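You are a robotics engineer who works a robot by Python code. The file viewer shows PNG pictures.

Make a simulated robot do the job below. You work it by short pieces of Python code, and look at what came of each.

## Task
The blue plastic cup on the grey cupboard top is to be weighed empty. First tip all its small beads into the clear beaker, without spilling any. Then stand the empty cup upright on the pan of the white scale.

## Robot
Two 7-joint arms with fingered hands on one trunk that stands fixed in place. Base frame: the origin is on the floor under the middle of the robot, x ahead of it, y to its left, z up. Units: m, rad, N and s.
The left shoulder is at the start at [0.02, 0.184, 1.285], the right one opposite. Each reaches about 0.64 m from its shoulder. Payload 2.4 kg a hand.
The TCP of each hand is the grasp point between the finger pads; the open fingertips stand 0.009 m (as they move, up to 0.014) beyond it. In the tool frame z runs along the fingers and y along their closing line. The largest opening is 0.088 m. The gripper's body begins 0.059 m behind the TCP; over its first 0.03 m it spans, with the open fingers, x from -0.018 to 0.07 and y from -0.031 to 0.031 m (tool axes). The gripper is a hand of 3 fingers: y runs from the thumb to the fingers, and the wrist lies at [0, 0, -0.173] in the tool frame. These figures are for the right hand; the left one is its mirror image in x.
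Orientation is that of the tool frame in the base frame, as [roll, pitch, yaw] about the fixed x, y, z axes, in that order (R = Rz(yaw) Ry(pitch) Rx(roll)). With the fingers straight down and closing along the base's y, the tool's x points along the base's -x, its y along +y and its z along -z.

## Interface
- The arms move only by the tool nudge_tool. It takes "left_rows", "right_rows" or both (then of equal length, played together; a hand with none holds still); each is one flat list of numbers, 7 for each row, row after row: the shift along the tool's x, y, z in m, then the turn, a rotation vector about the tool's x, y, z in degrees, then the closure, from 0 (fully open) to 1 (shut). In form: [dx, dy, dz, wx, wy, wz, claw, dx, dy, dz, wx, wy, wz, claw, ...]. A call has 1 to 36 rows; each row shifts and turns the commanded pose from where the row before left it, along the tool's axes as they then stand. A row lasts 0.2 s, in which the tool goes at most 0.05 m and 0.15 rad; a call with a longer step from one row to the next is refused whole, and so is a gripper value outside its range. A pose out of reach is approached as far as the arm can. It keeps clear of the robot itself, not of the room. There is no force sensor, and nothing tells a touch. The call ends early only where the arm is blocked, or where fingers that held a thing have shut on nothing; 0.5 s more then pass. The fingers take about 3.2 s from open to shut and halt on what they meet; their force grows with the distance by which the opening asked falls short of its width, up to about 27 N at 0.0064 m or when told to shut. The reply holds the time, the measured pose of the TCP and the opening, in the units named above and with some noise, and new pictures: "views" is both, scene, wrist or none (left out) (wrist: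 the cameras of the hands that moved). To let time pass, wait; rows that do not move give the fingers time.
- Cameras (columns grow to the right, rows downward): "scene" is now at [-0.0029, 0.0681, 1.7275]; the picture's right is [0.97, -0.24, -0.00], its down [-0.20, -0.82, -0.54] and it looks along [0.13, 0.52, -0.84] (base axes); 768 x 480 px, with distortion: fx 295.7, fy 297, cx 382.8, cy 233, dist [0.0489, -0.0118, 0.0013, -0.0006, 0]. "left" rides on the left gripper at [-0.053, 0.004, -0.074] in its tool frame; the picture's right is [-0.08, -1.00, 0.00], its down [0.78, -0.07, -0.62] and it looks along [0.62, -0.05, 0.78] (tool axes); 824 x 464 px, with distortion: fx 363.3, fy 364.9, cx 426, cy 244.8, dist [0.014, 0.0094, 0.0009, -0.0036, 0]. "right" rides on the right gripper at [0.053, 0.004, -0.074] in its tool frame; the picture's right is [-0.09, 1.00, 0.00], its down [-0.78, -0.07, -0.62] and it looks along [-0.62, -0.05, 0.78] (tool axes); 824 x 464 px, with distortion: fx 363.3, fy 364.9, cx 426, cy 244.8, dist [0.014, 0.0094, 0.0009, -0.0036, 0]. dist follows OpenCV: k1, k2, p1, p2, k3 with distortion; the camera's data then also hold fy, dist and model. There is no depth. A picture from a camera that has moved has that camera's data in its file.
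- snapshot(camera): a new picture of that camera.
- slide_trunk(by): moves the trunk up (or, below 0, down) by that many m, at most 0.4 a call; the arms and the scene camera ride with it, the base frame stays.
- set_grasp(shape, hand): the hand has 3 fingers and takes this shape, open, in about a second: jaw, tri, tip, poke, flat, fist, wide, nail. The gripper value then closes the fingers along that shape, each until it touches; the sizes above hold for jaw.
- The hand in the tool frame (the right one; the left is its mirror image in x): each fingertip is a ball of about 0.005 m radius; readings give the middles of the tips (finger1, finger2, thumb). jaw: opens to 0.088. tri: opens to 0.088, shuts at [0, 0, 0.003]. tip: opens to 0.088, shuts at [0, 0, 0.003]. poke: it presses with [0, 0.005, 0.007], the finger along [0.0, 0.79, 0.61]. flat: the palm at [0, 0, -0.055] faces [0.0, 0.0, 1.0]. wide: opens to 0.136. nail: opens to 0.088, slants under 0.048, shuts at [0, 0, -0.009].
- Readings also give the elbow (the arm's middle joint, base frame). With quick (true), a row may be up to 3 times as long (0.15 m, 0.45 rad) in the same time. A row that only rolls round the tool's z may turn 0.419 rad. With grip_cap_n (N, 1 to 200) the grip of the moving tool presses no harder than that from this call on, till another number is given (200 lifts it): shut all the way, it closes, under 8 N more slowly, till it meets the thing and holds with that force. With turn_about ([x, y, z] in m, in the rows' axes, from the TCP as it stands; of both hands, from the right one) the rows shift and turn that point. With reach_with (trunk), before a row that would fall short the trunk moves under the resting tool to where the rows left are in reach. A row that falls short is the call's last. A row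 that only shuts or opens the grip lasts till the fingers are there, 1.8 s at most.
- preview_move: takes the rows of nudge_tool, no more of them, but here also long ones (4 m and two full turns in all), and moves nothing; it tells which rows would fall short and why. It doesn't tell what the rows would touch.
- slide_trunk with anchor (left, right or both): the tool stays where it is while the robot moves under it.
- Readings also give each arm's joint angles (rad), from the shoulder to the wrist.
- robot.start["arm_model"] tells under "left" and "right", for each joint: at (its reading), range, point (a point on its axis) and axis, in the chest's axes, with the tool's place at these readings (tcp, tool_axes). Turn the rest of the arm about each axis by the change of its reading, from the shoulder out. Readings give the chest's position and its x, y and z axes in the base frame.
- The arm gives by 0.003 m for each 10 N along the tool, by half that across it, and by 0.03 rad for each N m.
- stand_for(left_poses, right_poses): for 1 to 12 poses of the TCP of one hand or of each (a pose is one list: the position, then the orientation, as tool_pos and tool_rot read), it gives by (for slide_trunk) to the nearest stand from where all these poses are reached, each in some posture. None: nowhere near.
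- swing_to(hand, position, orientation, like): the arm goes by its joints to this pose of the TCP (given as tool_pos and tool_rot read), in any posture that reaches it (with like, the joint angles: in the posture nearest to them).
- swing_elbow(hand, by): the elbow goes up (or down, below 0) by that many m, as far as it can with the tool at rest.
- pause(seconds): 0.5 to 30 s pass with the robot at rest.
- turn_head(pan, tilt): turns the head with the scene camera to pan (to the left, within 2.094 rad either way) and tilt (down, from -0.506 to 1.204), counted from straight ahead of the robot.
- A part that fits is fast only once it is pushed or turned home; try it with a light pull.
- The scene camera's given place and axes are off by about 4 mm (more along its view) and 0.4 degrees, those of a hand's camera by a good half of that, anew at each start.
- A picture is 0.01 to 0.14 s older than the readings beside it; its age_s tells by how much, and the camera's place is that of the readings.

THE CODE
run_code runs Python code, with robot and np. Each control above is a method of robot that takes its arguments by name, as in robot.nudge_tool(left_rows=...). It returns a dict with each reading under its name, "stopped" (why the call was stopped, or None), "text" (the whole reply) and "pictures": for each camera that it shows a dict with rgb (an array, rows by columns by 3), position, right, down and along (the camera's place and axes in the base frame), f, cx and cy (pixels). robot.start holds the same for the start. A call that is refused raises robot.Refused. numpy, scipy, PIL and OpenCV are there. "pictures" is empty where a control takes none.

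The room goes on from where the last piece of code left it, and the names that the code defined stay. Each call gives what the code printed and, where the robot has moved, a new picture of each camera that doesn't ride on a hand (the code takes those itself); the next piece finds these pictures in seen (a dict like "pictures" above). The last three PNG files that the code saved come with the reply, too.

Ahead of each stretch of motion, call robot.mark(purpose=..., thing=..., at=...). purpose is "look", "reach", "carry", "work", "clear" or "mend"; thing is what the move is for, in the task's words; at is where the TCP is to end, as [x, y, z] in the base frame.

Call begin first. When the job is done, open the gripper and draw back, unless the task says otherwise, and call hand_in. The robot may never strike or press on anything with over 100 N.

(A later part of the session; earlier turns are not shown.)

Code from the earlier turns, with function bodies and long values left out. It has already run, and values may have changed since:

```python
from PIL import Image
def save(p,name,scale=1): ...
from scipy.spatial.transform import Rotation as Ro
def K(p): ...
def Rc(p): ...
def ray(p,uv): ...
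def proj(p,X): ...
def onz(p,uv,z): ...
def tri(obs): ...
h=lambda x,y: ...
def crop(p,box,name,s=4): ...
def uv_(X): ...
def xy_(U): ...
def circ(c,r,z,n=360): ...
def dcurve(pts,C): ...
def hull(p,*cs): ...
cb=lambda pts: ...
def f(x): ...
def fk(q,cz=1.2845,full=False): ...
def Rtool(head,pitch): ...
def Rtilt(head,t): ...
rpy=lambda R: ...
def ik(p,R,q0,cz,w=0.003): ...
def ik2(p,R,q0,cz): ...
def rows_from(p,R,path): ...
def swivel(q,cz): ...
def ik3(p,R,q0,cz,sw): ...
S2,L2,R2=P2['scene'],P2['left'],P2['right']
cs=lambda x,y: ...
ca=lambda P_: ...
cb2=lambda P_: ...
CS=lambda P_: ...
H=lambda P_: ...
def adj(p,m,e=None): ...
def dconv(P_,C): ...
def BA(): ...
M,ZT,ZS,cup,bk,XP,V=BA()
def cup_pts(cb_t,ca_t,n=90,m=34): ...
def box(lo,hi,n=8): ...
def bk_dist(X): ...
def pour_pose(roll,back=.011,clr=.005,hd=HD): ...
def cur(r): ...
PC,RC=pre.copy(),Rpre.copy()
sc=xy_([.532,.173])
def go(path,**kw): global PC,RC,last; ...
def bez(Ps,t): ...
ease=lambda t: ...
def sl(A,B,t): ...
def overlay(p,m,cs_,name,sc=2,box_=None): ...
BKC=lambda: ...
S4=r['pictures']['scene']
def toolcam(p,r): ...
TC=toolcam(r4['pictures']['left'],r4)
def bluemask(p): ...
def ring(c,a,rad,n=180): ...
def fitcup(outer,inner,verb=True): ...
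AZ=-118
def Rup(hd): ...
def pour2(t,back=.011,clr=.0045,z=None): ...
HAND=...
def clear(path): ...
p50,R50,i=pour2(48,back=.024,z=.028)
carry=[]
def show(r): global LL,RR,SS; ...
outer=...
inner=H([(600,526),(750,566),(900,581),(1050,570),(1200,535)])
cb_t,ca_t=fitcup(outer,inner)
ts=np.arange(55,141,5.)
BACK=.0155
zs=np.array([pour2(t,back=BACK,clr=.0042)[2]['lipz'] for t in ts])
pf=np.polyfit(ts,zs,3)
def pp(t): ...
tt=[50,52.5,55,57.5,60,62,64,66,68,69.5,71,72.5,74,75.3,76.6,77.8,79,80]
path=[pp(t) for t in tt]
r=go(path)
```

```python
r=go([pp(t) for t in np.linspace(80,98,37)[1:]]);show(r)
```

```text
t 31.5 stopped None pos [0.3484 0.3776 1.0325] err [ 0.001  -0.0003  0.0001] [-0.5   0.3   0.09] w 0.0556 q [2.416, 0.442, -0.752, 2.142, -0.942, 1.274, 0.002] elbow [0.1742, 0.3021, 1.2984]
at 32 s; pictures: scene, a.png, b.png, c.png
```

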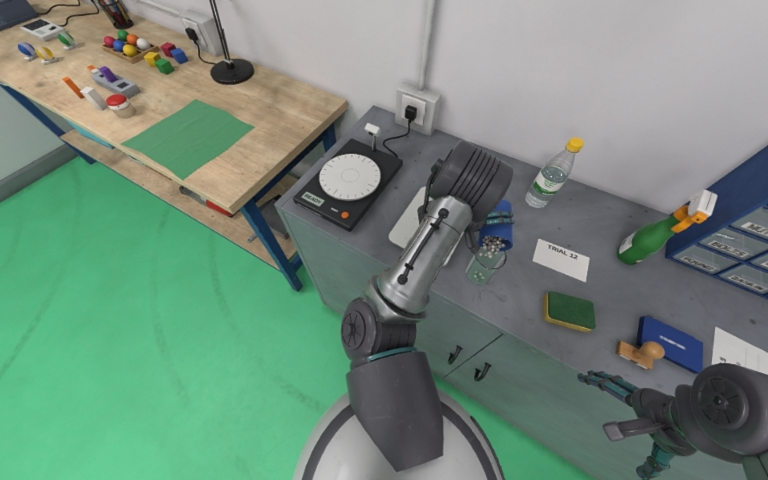

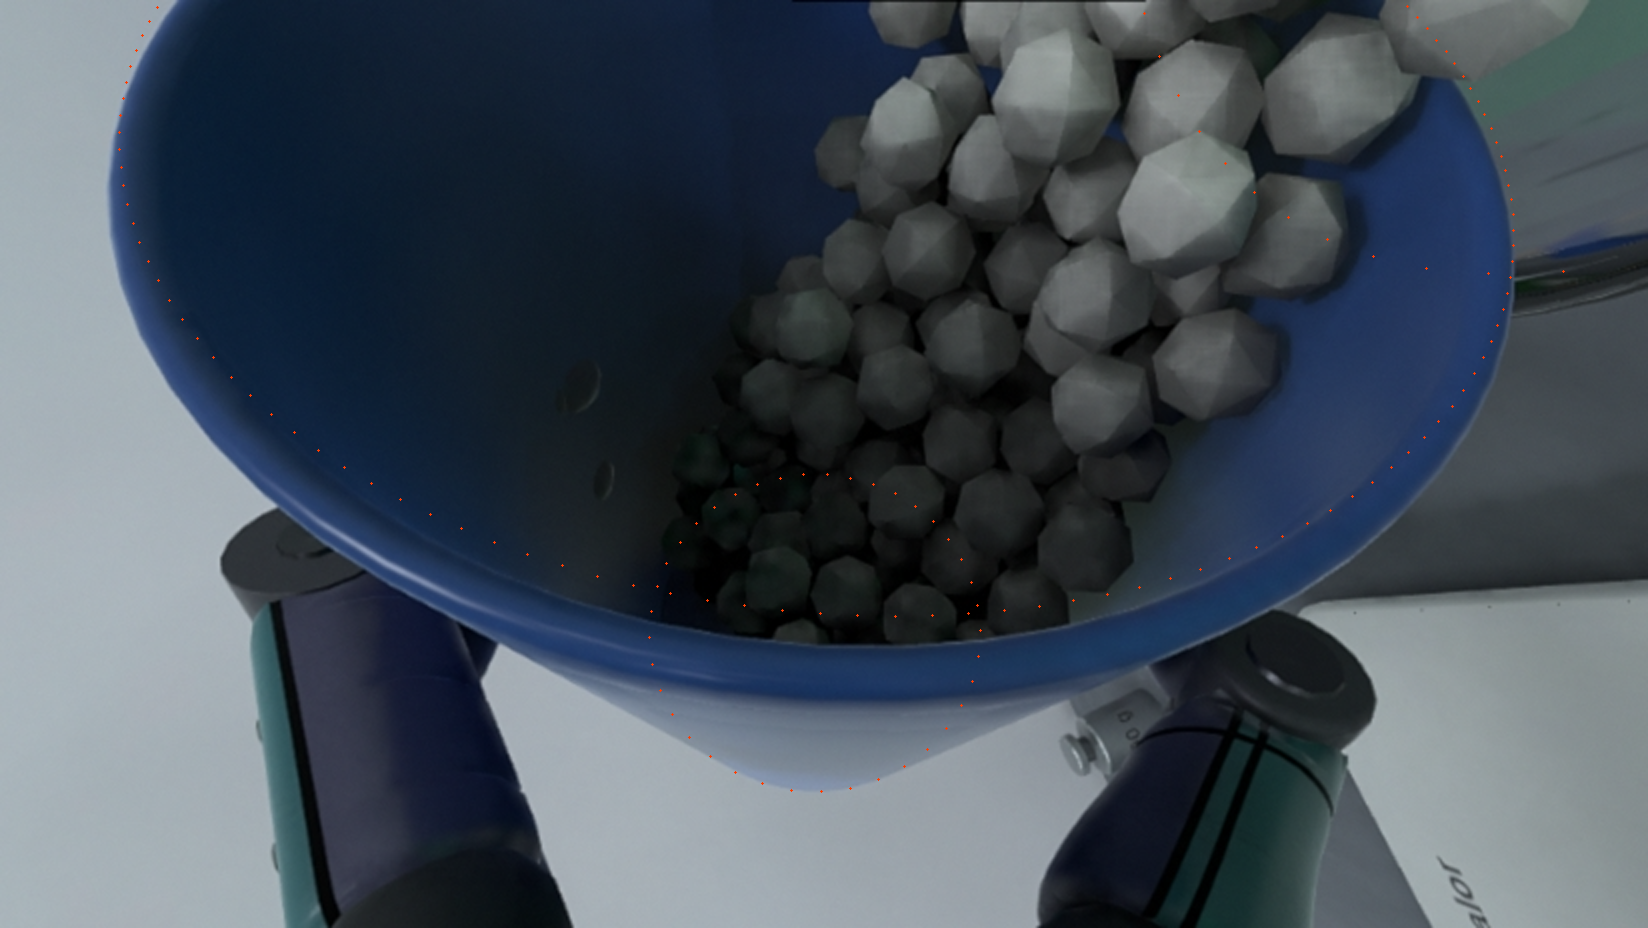

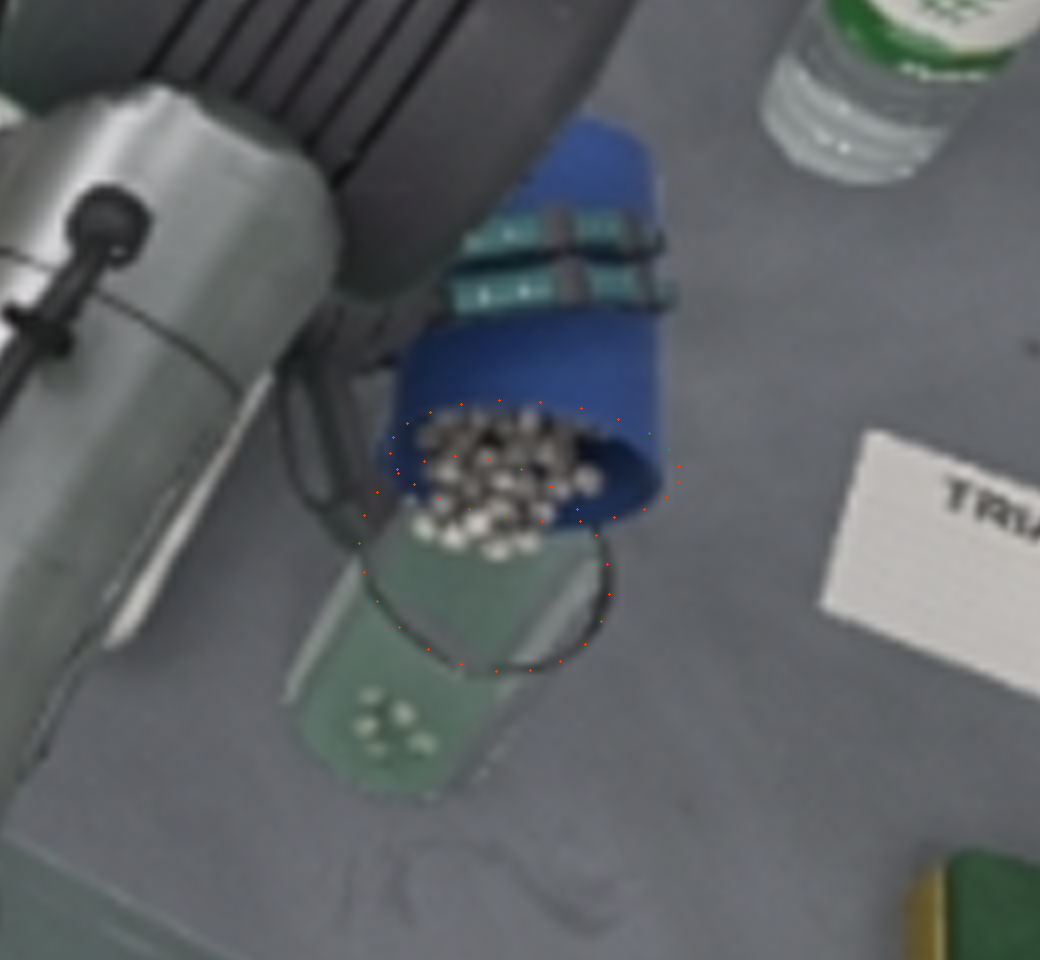

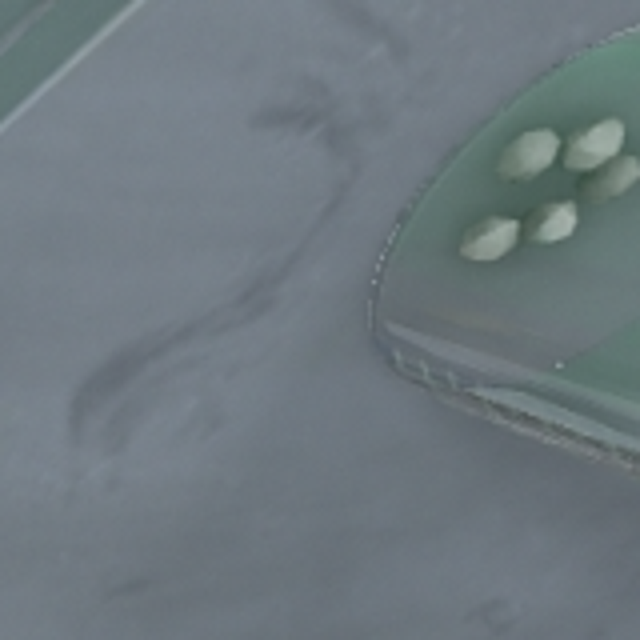

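```python
outer=H([(152,3),(109,190),(135,320),(210,440),(300,525),(600,690),(700,745),(760,778),(820,791),(890,775),(1000,731),(1350,560),(1460,440),(1514,270),(1490,140)])
inner=H([(600,606),(750,638),(900,646),(1050,628),(1200,585)])
cb_n,ca_n=fitcup(outer,inner)
for nm,(b_,a_) in dict(old=(cb_t,ca_t),new=(cb_n,ca_n)).items():
    X=cup_pts(b_,a_,180,68)@RC.T+PC;d=bk_dist(X);i=d.argmin();print(nm,'clear',d.min(),X[i]-np.r_[bk[:2],ZT+bk[3]],'axis',RC@a_,'mouth',PC+RC@(b_+a_*cup[3]))
Hn=HAND@RC.T+PC;d=bk_dist(Hn);print('hand',d.min(),HAND[d.argmin()])
def avg(c,n=6):
    ps=[robot.snapshot(camera=c)['pictures'][c] for _ in range(n)];o=dict(ps[0])
    for k in('rgb','position','right','down','along'): o[k]=np.mean([np.asarray(p[k],float) for p in ps],0)
    return o
Sa,Ra,La=avg('scene'),avg('right'),avg('left')
def side(ps,box_,s,name):
    ims=[Image.fromarray(np.asarray(p['rgb']).astype(np.uint8)).crop(box_) for p in ps];w,hh=ims[0].size
    I=Image.new('RGB',(w*s*len(ims),hh*s))
    for i,m in enumerate(ims): I.paste(m.resize((w*s,hh*s),Image.BICUBIC),(i*w*s,0))
    I.save(name)
side([S4,Sa],(455,215,525,295),11,'a.png');side([R2,Ra],(724,0,824,130),7,'b.png')
overlay(La,'l',[circ(bk,bk[2],ZT+bk[3],400)],'c.png',4,(600,0,824,240))
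print(S4['position'],Sa['position'],R2['position'],Ra['position'])
```

```text
mid [-0.0014  0.001  -0.0061] tilt fwd,right deg [-3.0964 -0.808 ] [ 5.1 -3.3 -1.8 -0.3  0.9 -1.8 -1.4  0.1  2.3  2.8  3.2 -0.7 -2.4 -0.7  1.3  0.4  1.5  1.7 -0.1 -0.9]
old clear 0.003889498378807342 [0.0162 0.0291 0.0047] axis [-0.4649 -0.8744 -0.1392] mouth [0.3196 0.3346 1.0277]
new clear 0.005091433157104249 [0.0143 0.0303 0.006 ] axis [-0.4954 -0.8605 -0.1188] mouth [0.3179 0.3348 1.0291]
hand 0.024086807475712915 [-0.008  -0.0404 -0.012 ]
[-0.0028  0.0683  1.5972] [-0.0029  0.0682  1.5971] [0.2216 0.0172 1.2305] [0.2216 0.0171 1.2305]
at 36 s; pictures: a.png, b.png, c.png
```

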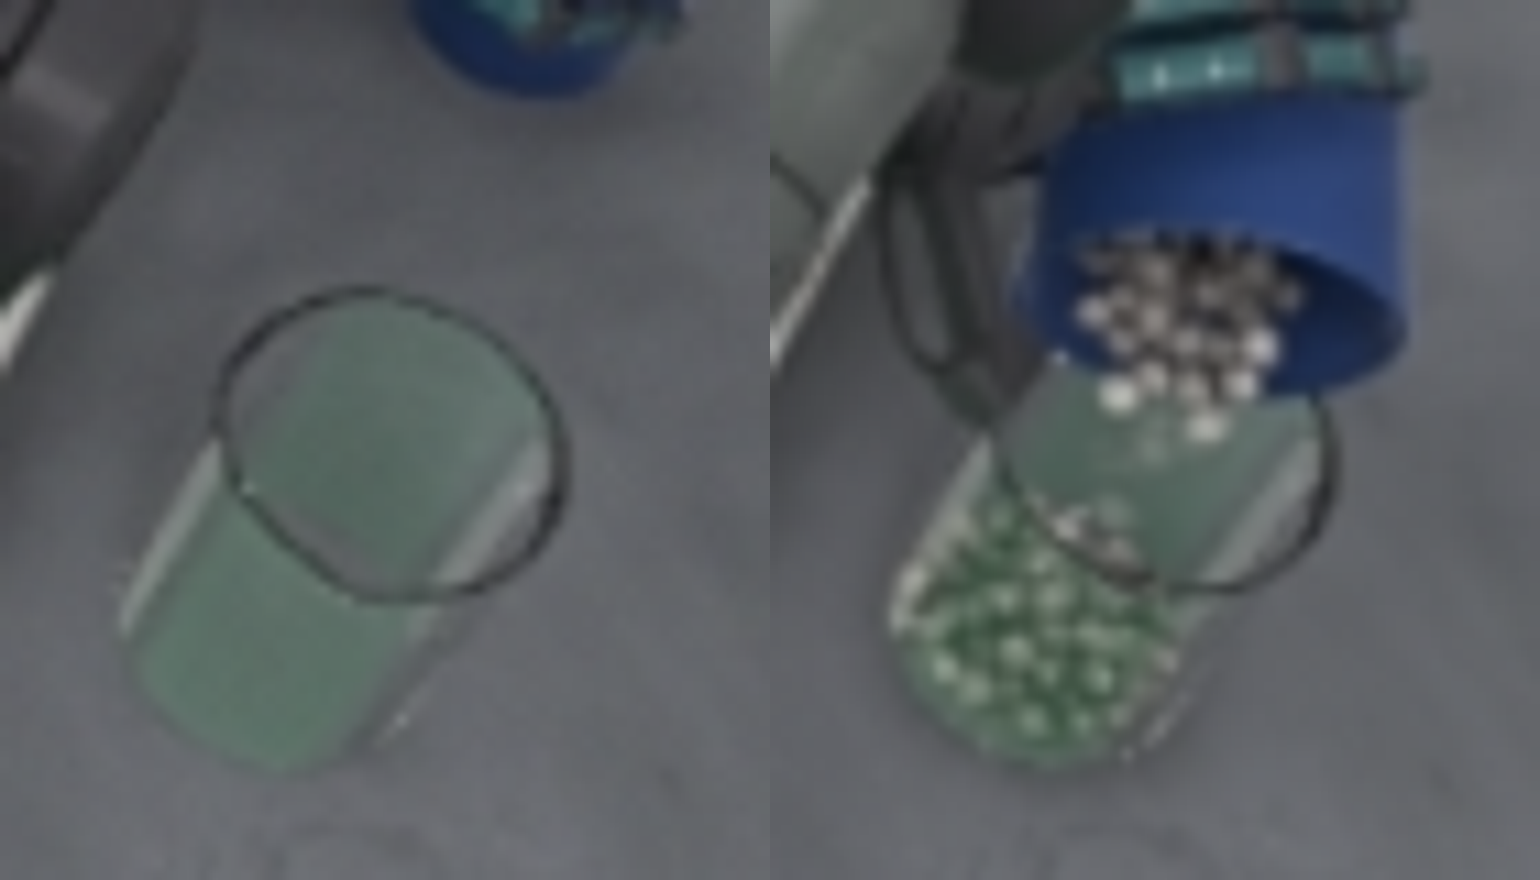

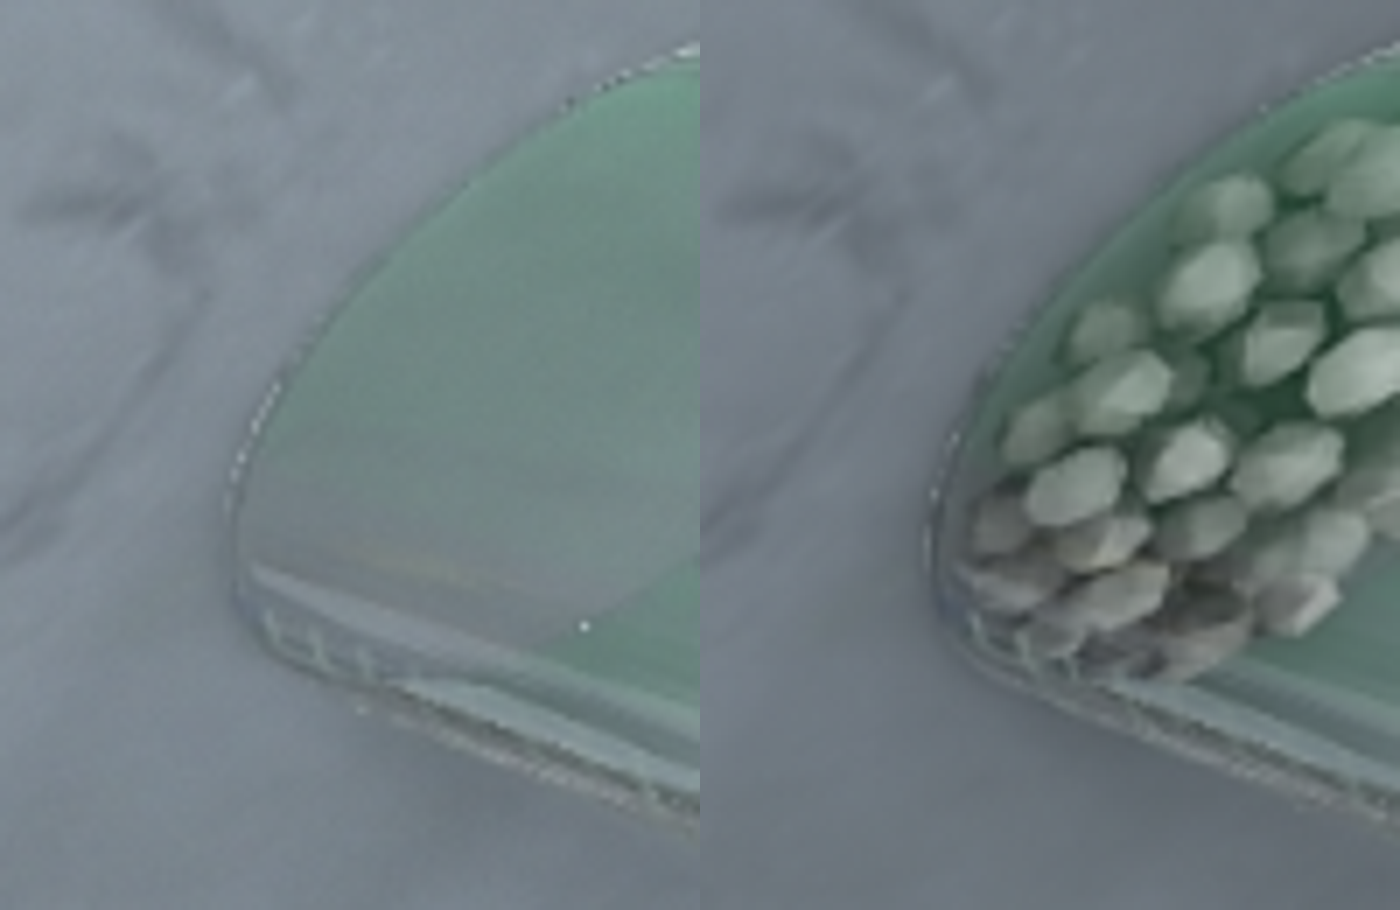

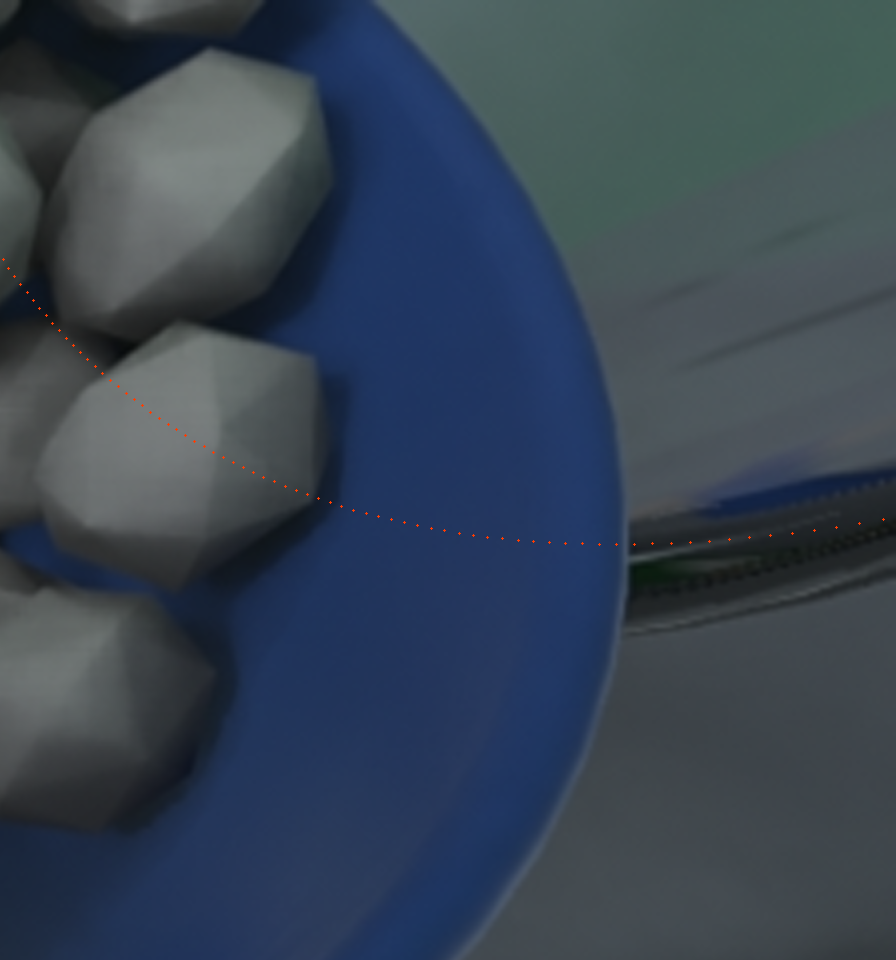

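```python
show(last)
side([S4,SS],(455,215,525,295),11,'b.png')
```

```text
at 40 s; pictures: a.png, c.png, b.png
```

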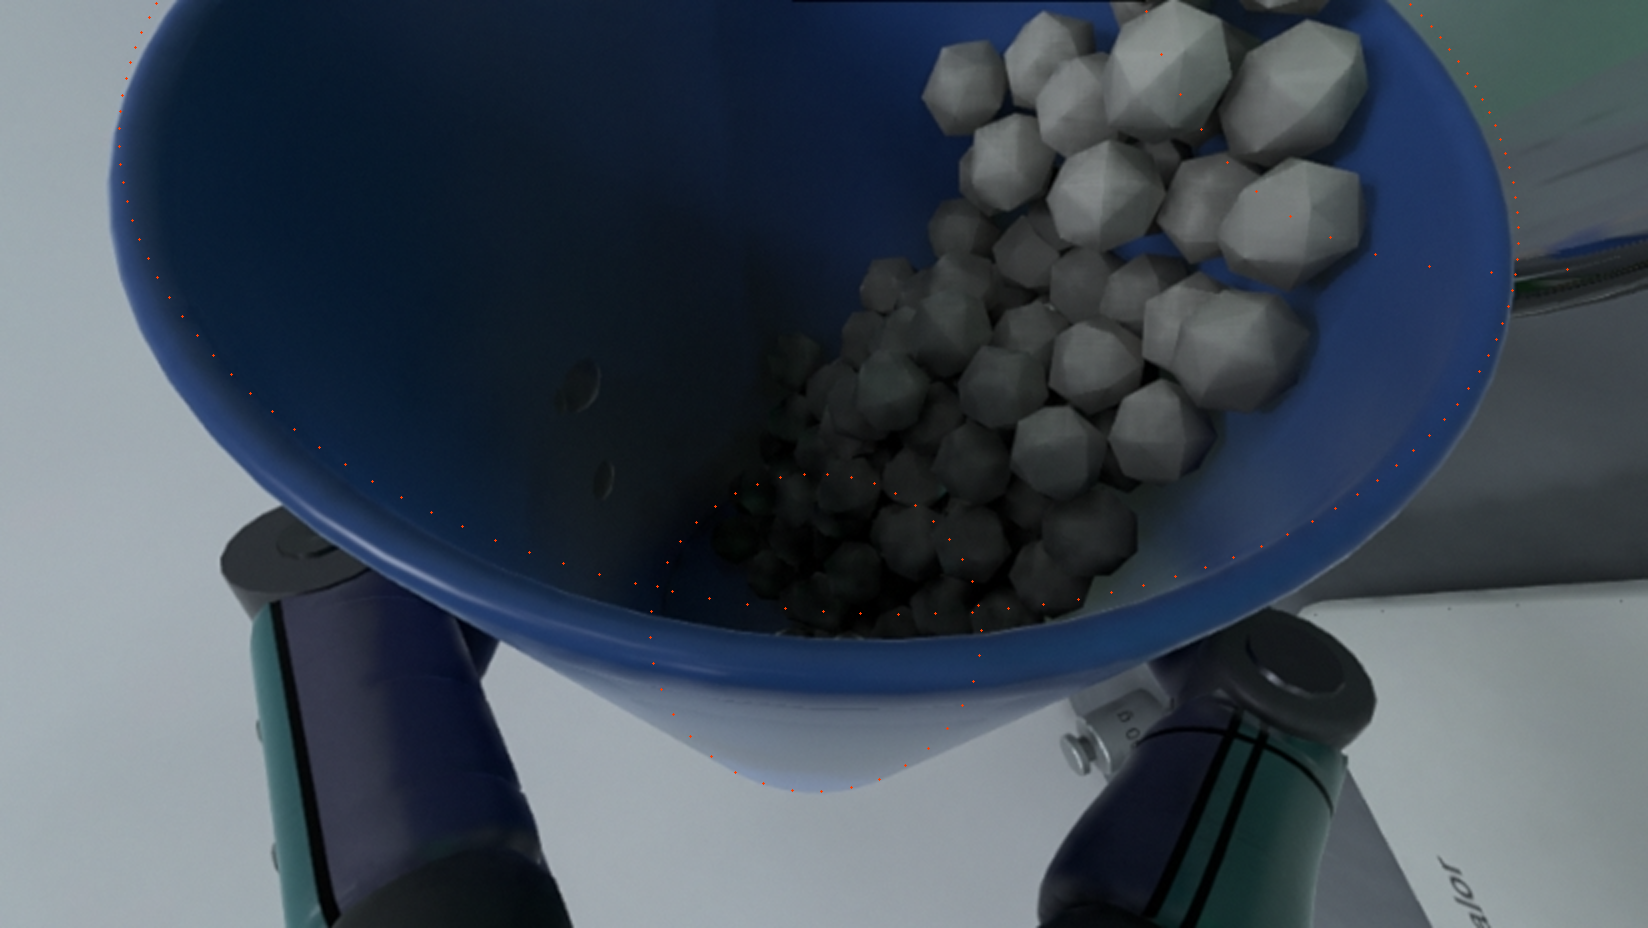

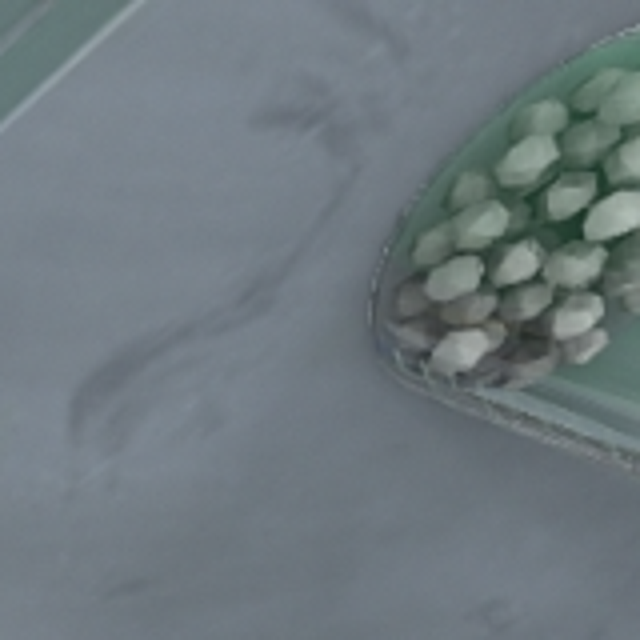

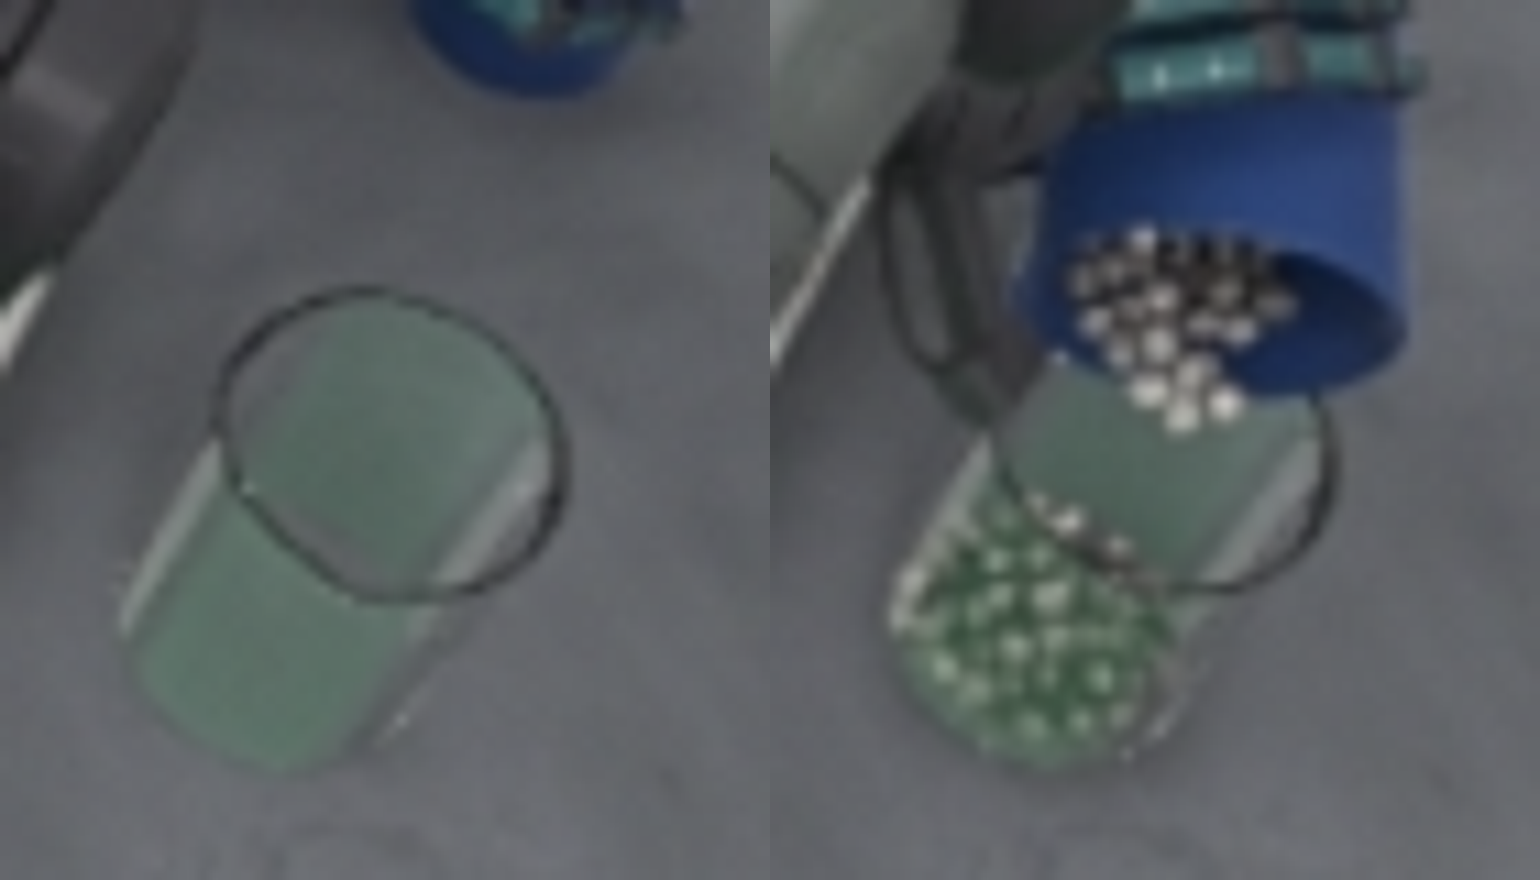

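```python
OFF=np.array([.0012,-.0008,.0035])
def pq(t,k=1.):
    p,R,c=pp(t);return p+k*OFF,R,c
tt=np.r_[98.1,98.3,98.6,np.linspace(99,111,25)]
r=go([pq(t,min(1,(i+1)/4)) for i,t in enumerate(tt)]);show(r)
side([S4,SS],(455,215,525,295),11,'b.png')
```

```text
t 50.2 stopped None pos [0.3453 0.3674 1.0406] err [ 0.0016 -0.0004 -0.0007] [-0.05  0.14 -0.1 ] w 0.056 q [2.381, 0.419, -0.717, 2.232, -0.801, 1.431, -0.29] elbow [0.1788, 0.2966, 1.2938]
at 50 s; pictures: scene, a.png, c.png, b.png
```

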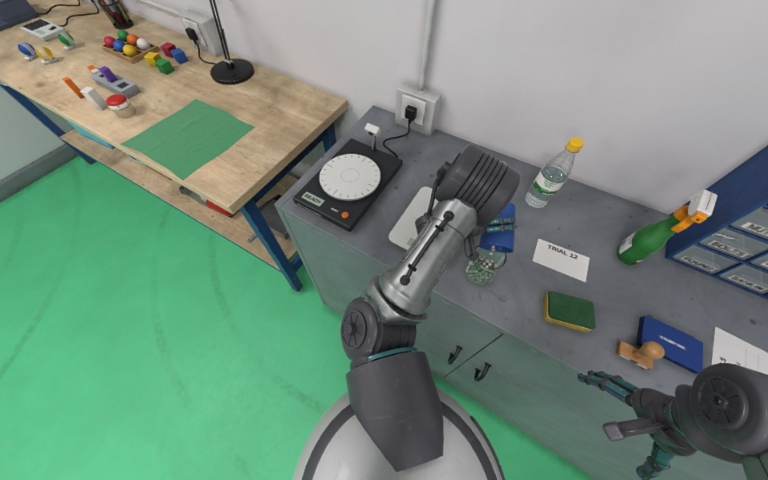

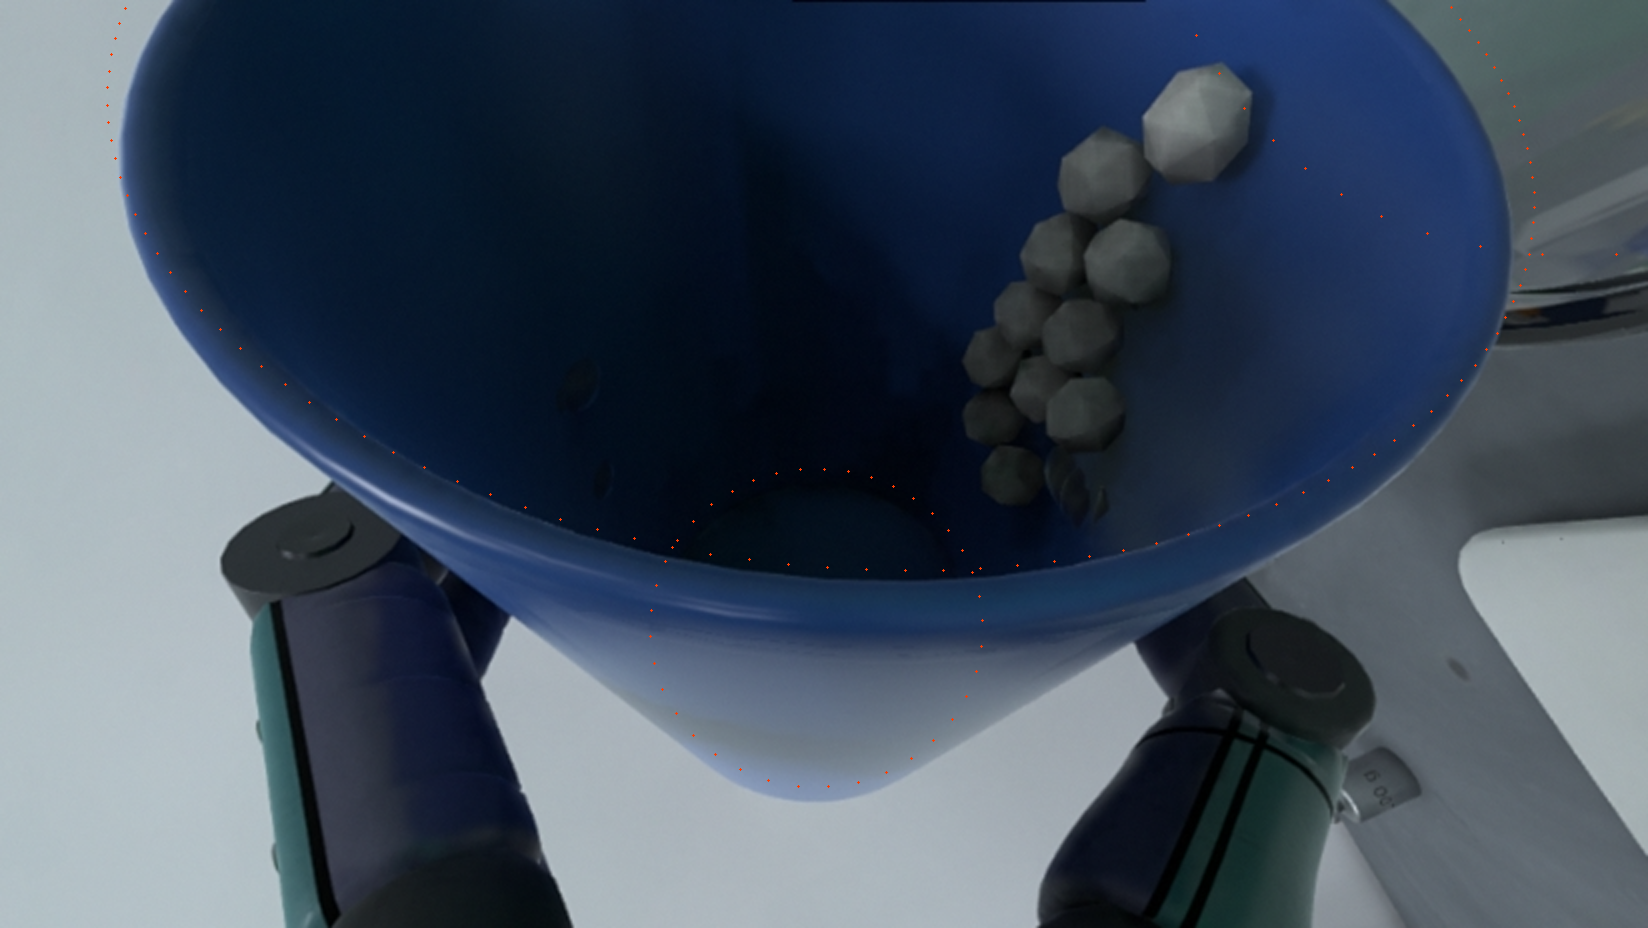

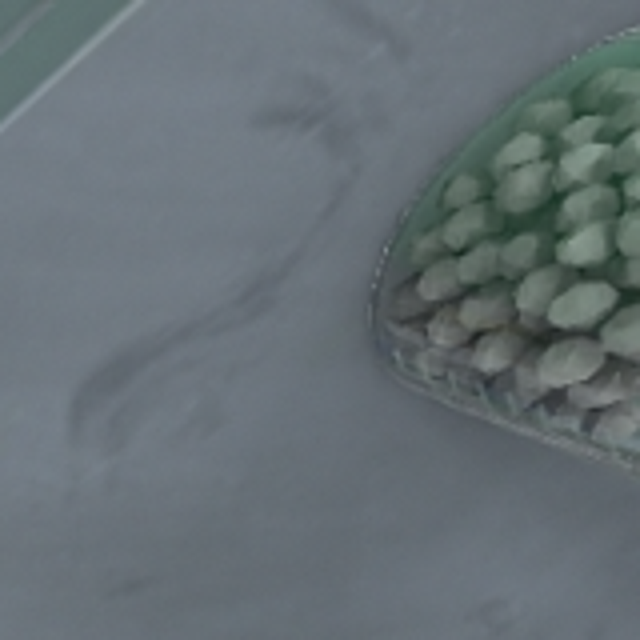

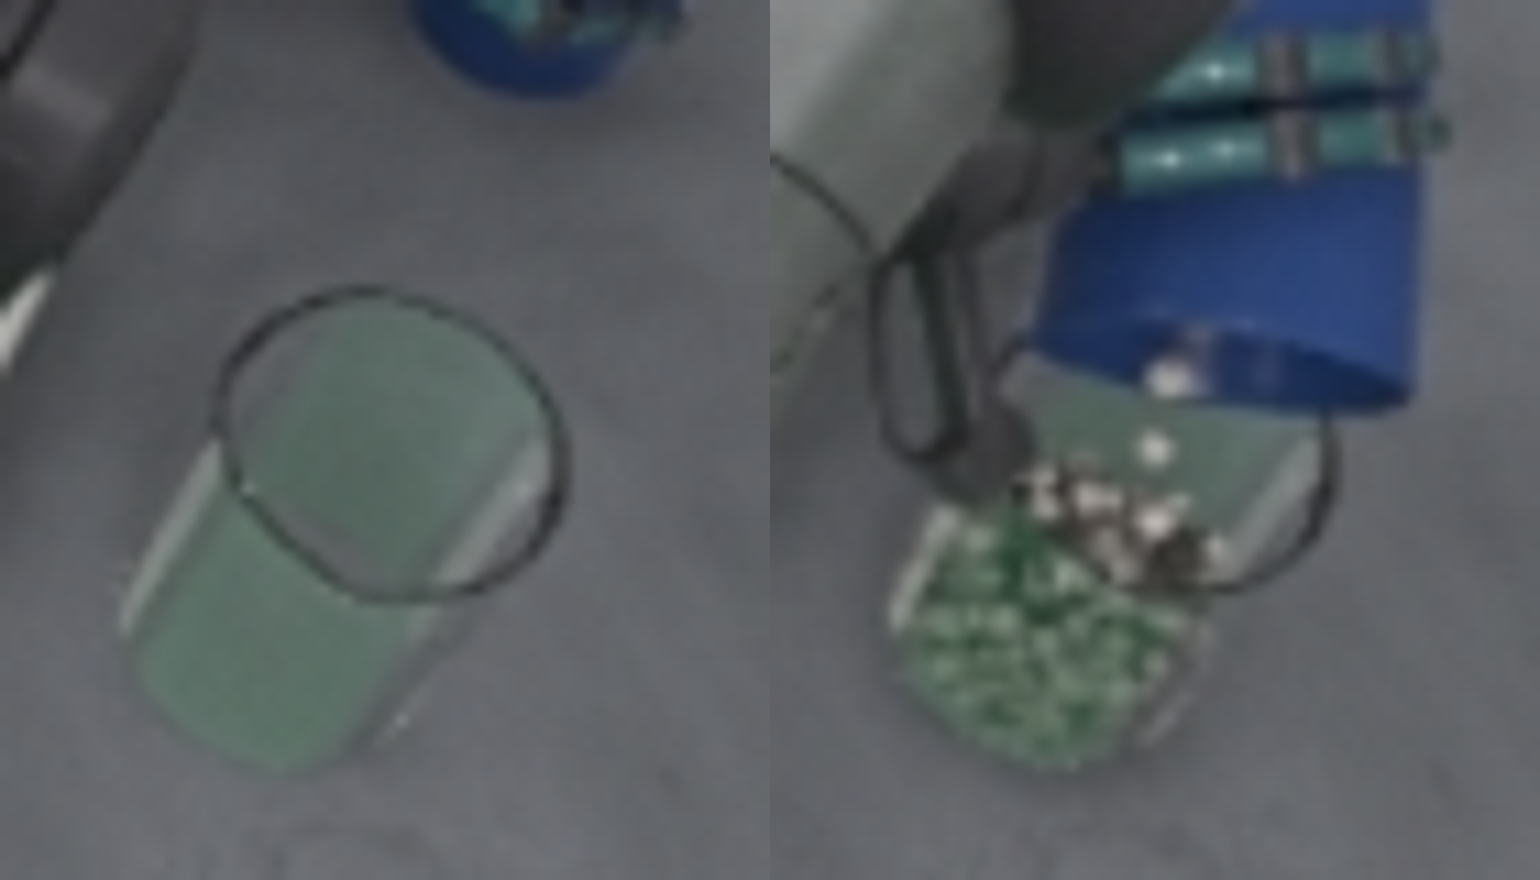

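```python
dd=np.array([np.cos(np.radians(AZ)),np.sin(np.radians(AZ)),0])
OFF2=.003*dd+np.array([-.0012,.0008,.003])
def pr(t,k=1.):
    p,R,c=pq(t);return p+k*OFF2,R,c
tt=np.r_[111.4,112,np.linspace(113,128,14)]
path=[pr(t,min(1,(i+1)/6)) for i,t in enumerate(tt)];clear(path[::3])
r=go(path);show(r)
side([S4,SS],(455,215,525,295),11,'b.png')
```

```text
[0.3431 0.3672 1.042 ] tilt 111 cup 0.0084 hand 0.0173 low 0.991
[0.3407 0.3641 1.0444] tilt 114 cup 0.0106 hand 0.0170 low 0.992
[0.3383 0.3606 1.0466] tilt 118 cup 0.0124 hand 0.0159 low 0.992
[0.3367 0.3577 1.0477] tilt 121 cup 0.0120 hand 0.0137 low 0.992
[0.3351 0.3546 1.0487] tilt 125 cup 0.0115 hand 0.0121 low 0.991
[0.3334 0.3515 1.0496] tilt 128 cup 0.0110 hand 0.0111 low 0.991
t 55.1 stopped None pos [0.3345 0.3518 1.0482] err [ 0.0011  0.0003 -0.0014] [-0.23 -0.18  0.03] w 0.056 q [2.297, 0.421, -0.651, 2.33, -0.672, 1.702, -0.641] elbow [0.1925, 0.2971, 1.2765]
at 55 s; pictures: scene, a.png, c.png, b.png
```

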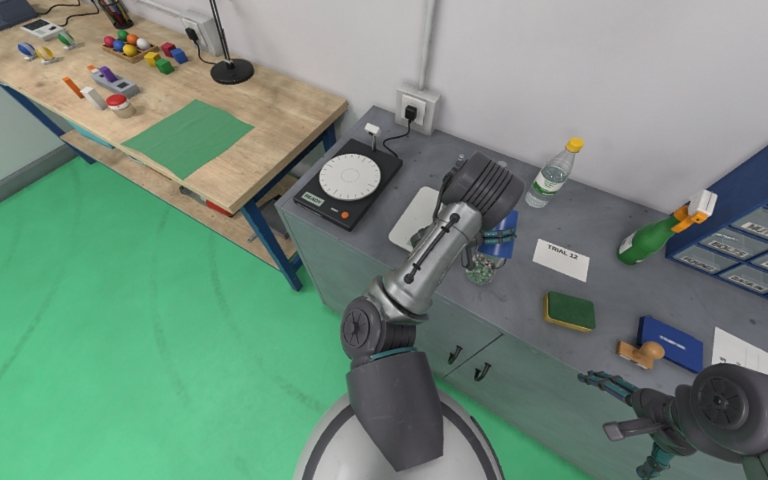

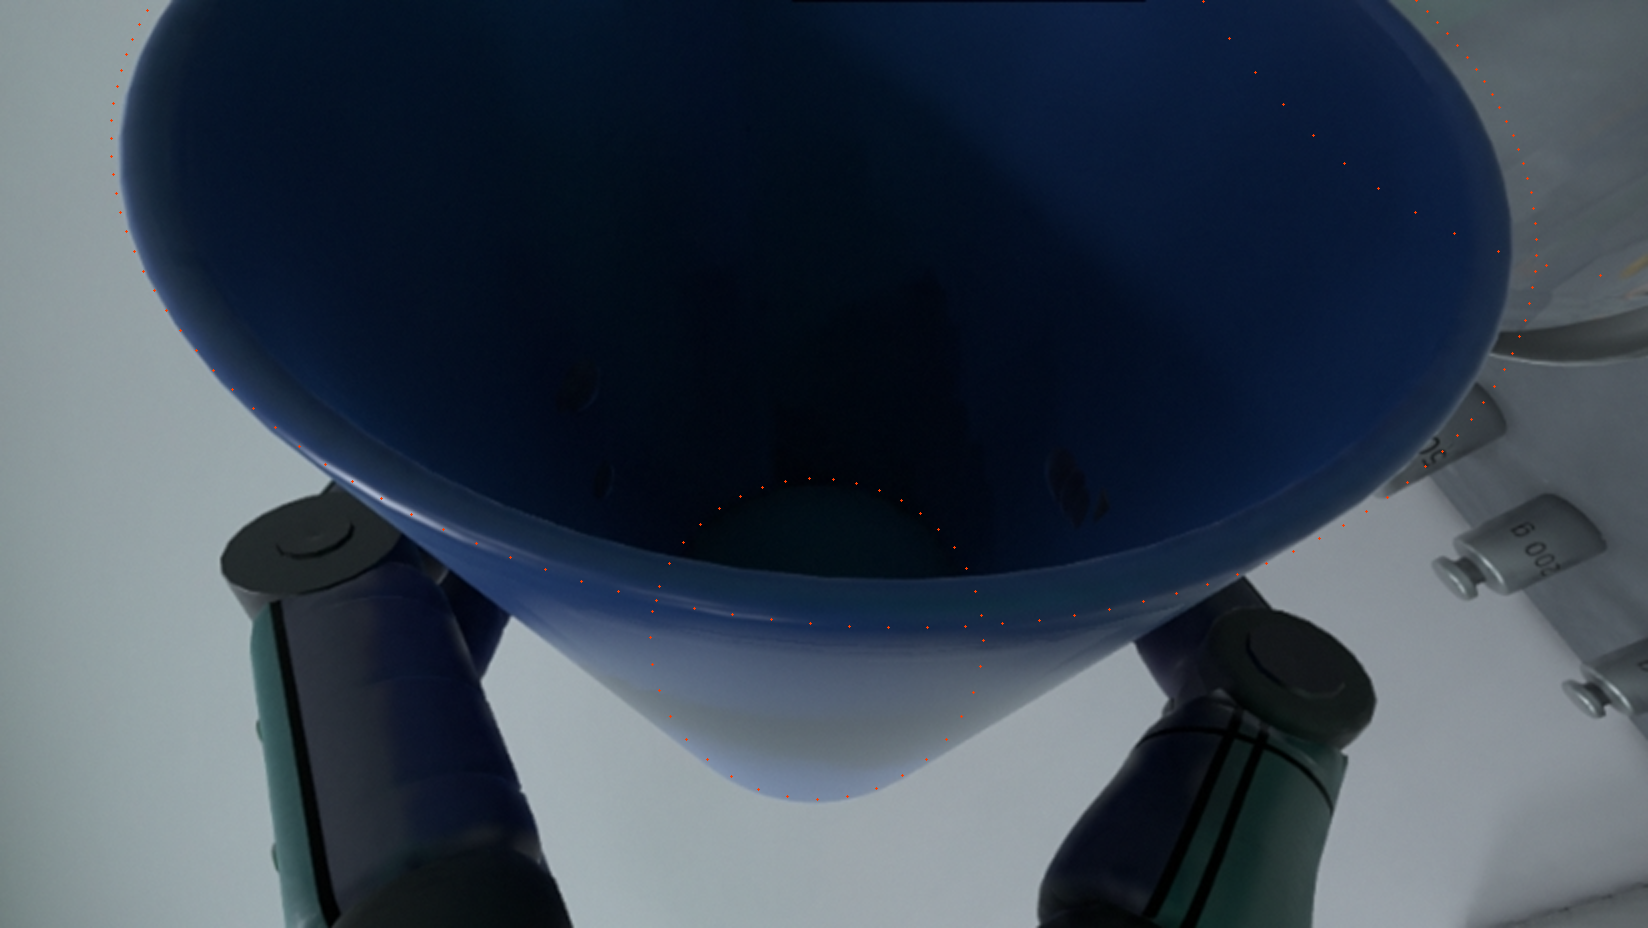

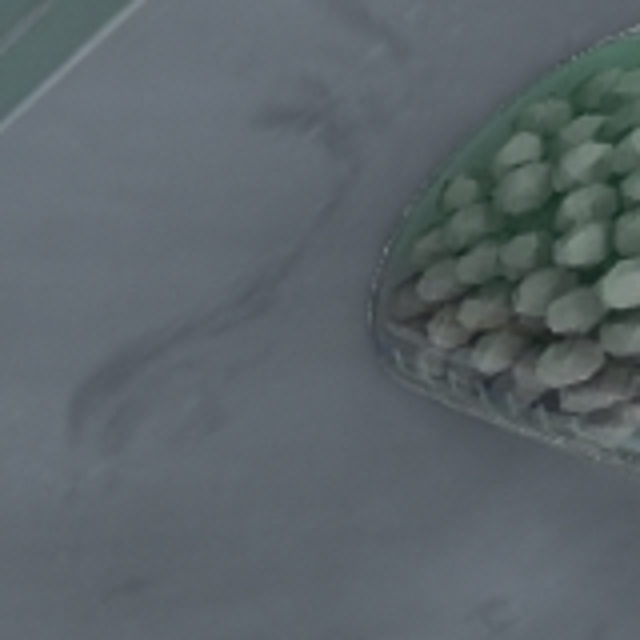

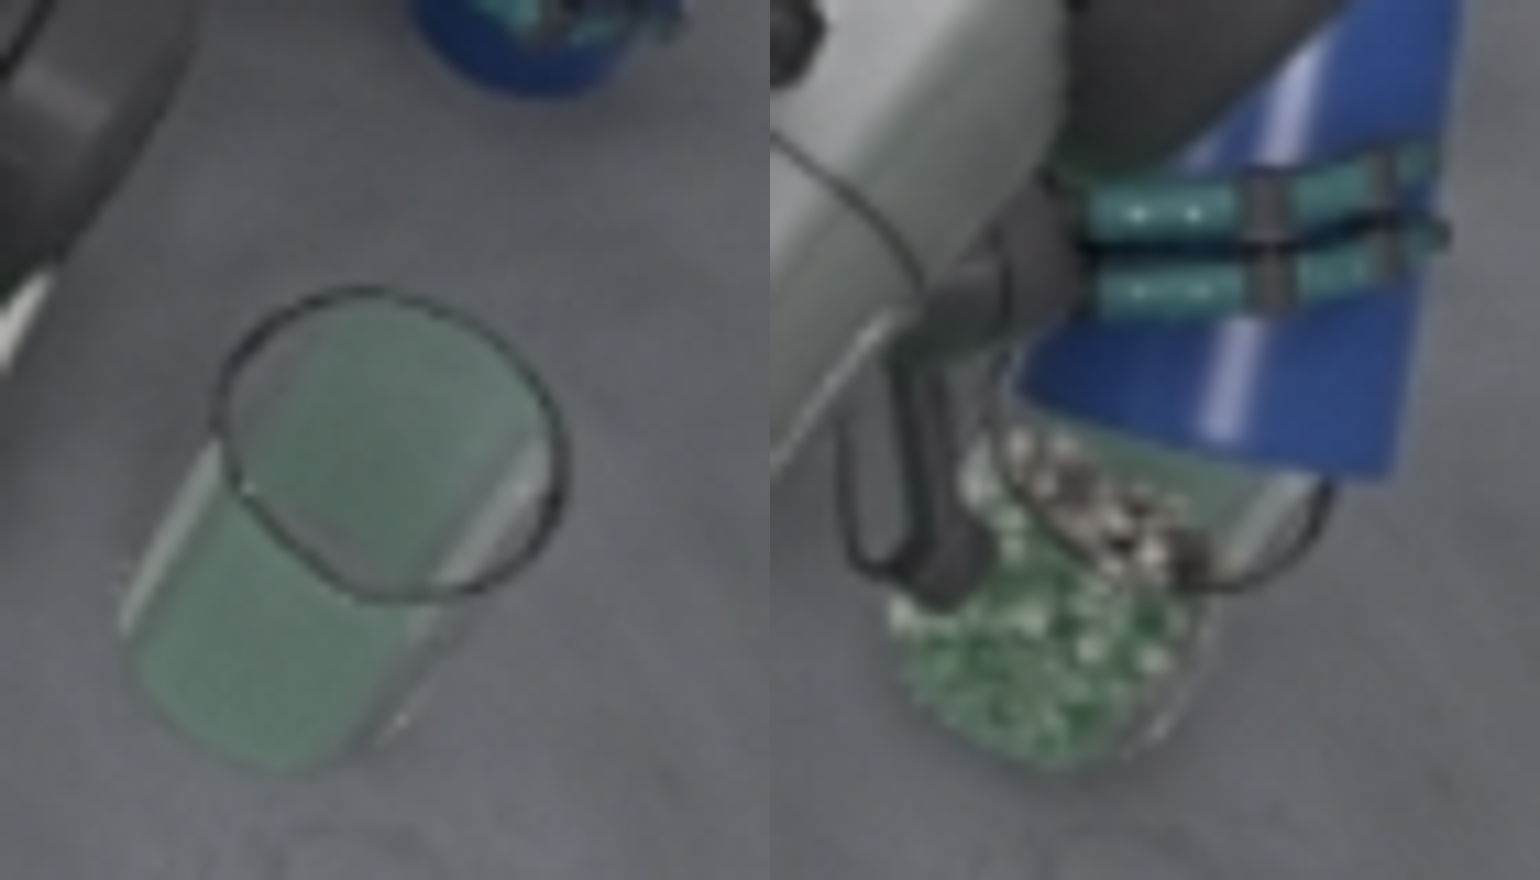

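```python
az=np.radians(-124);dm=np.array([np.cos(az),np.sin(az),0])
Rm=Ro.from_rotvec(np.radians(43)*np.cross([0,0,1.],dm)).as_matrix()@Rup(-22)
pm=np.array([.347,.395,1.05])
n=16
path=[(bez([PC,PC+[.004,.012,.014],pm],ease(k/n)),sl(RC,Rm,ease(k/n)),1) for k in range(1,n+1)]
clear(path[::2]);rw=np.array(rows_from(PC,RC,path)).reshape(-1,7);mx=np.linalg.norm(rw[:,3:6],axis=1).max();print(mx)
if mx>8.5:
    n=int(np.ceil(n*mx/8.3));path=[(bez([PC,PC+[.004,.012,.014],pm],ease(k/n)),sl(RC,Rm,ease(k/n)),1) for k in range(1,n+1)]
robot.mark(purpose='carry',thing='empty blue cup to the pan of the white scale',at=[float(sc[0]),float(sc[1]),.968])
r=go(path);show(r)
crop(SS,(430,175,560,305),'b.png',8);save(RR,'c.png',2)
```

```text
[0.3335 0.3518 1.0499] tilt 127 cup 0.0116 hand 0.0117 low 0.991
[0.3342 0.3539 1.052 ] tilt 120 cup 0.0157 hand 0.0180 low 0.996
[0.3356 0.3581 1.0546] tilt 108 cup 0.0235 hand 0.0181 low 1.005
[0.3376 0.3645 1.0564] tilt 93 cup 0.0317 hand 0.0155 low 1.018
[0.3401 0.3726 1.0565] tilt 77 cup 0.0353 hand 0.0172 low 1.018
[0.3429 0.3814 1.0548] tilt 62 cup 0.0369 hand 0.0179 low 1.006
[0.3453 0.3894 1.0523] tilt 50 cup 0.0378 hand 0.0188 low 0.998
[0.3468 0.3943 1.0503] tilt 44 cup 0.0383 hand 0.0202 low 0.994
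8.507578710064248
t 58.9 stopped None pos [0.3479 0.3952 1.0481] err [ 0.0009  0.0002 -0.0019] [-0.35 -0.22  0.23] w 0.056 q [2.562, 0.782, -0.73, 1.946, -1.26, 1.292, 1.058] elbow [0.1214, 0.363, 1.2764]
at 59 s; pictures: scene, a.png, b.png, c.png
```

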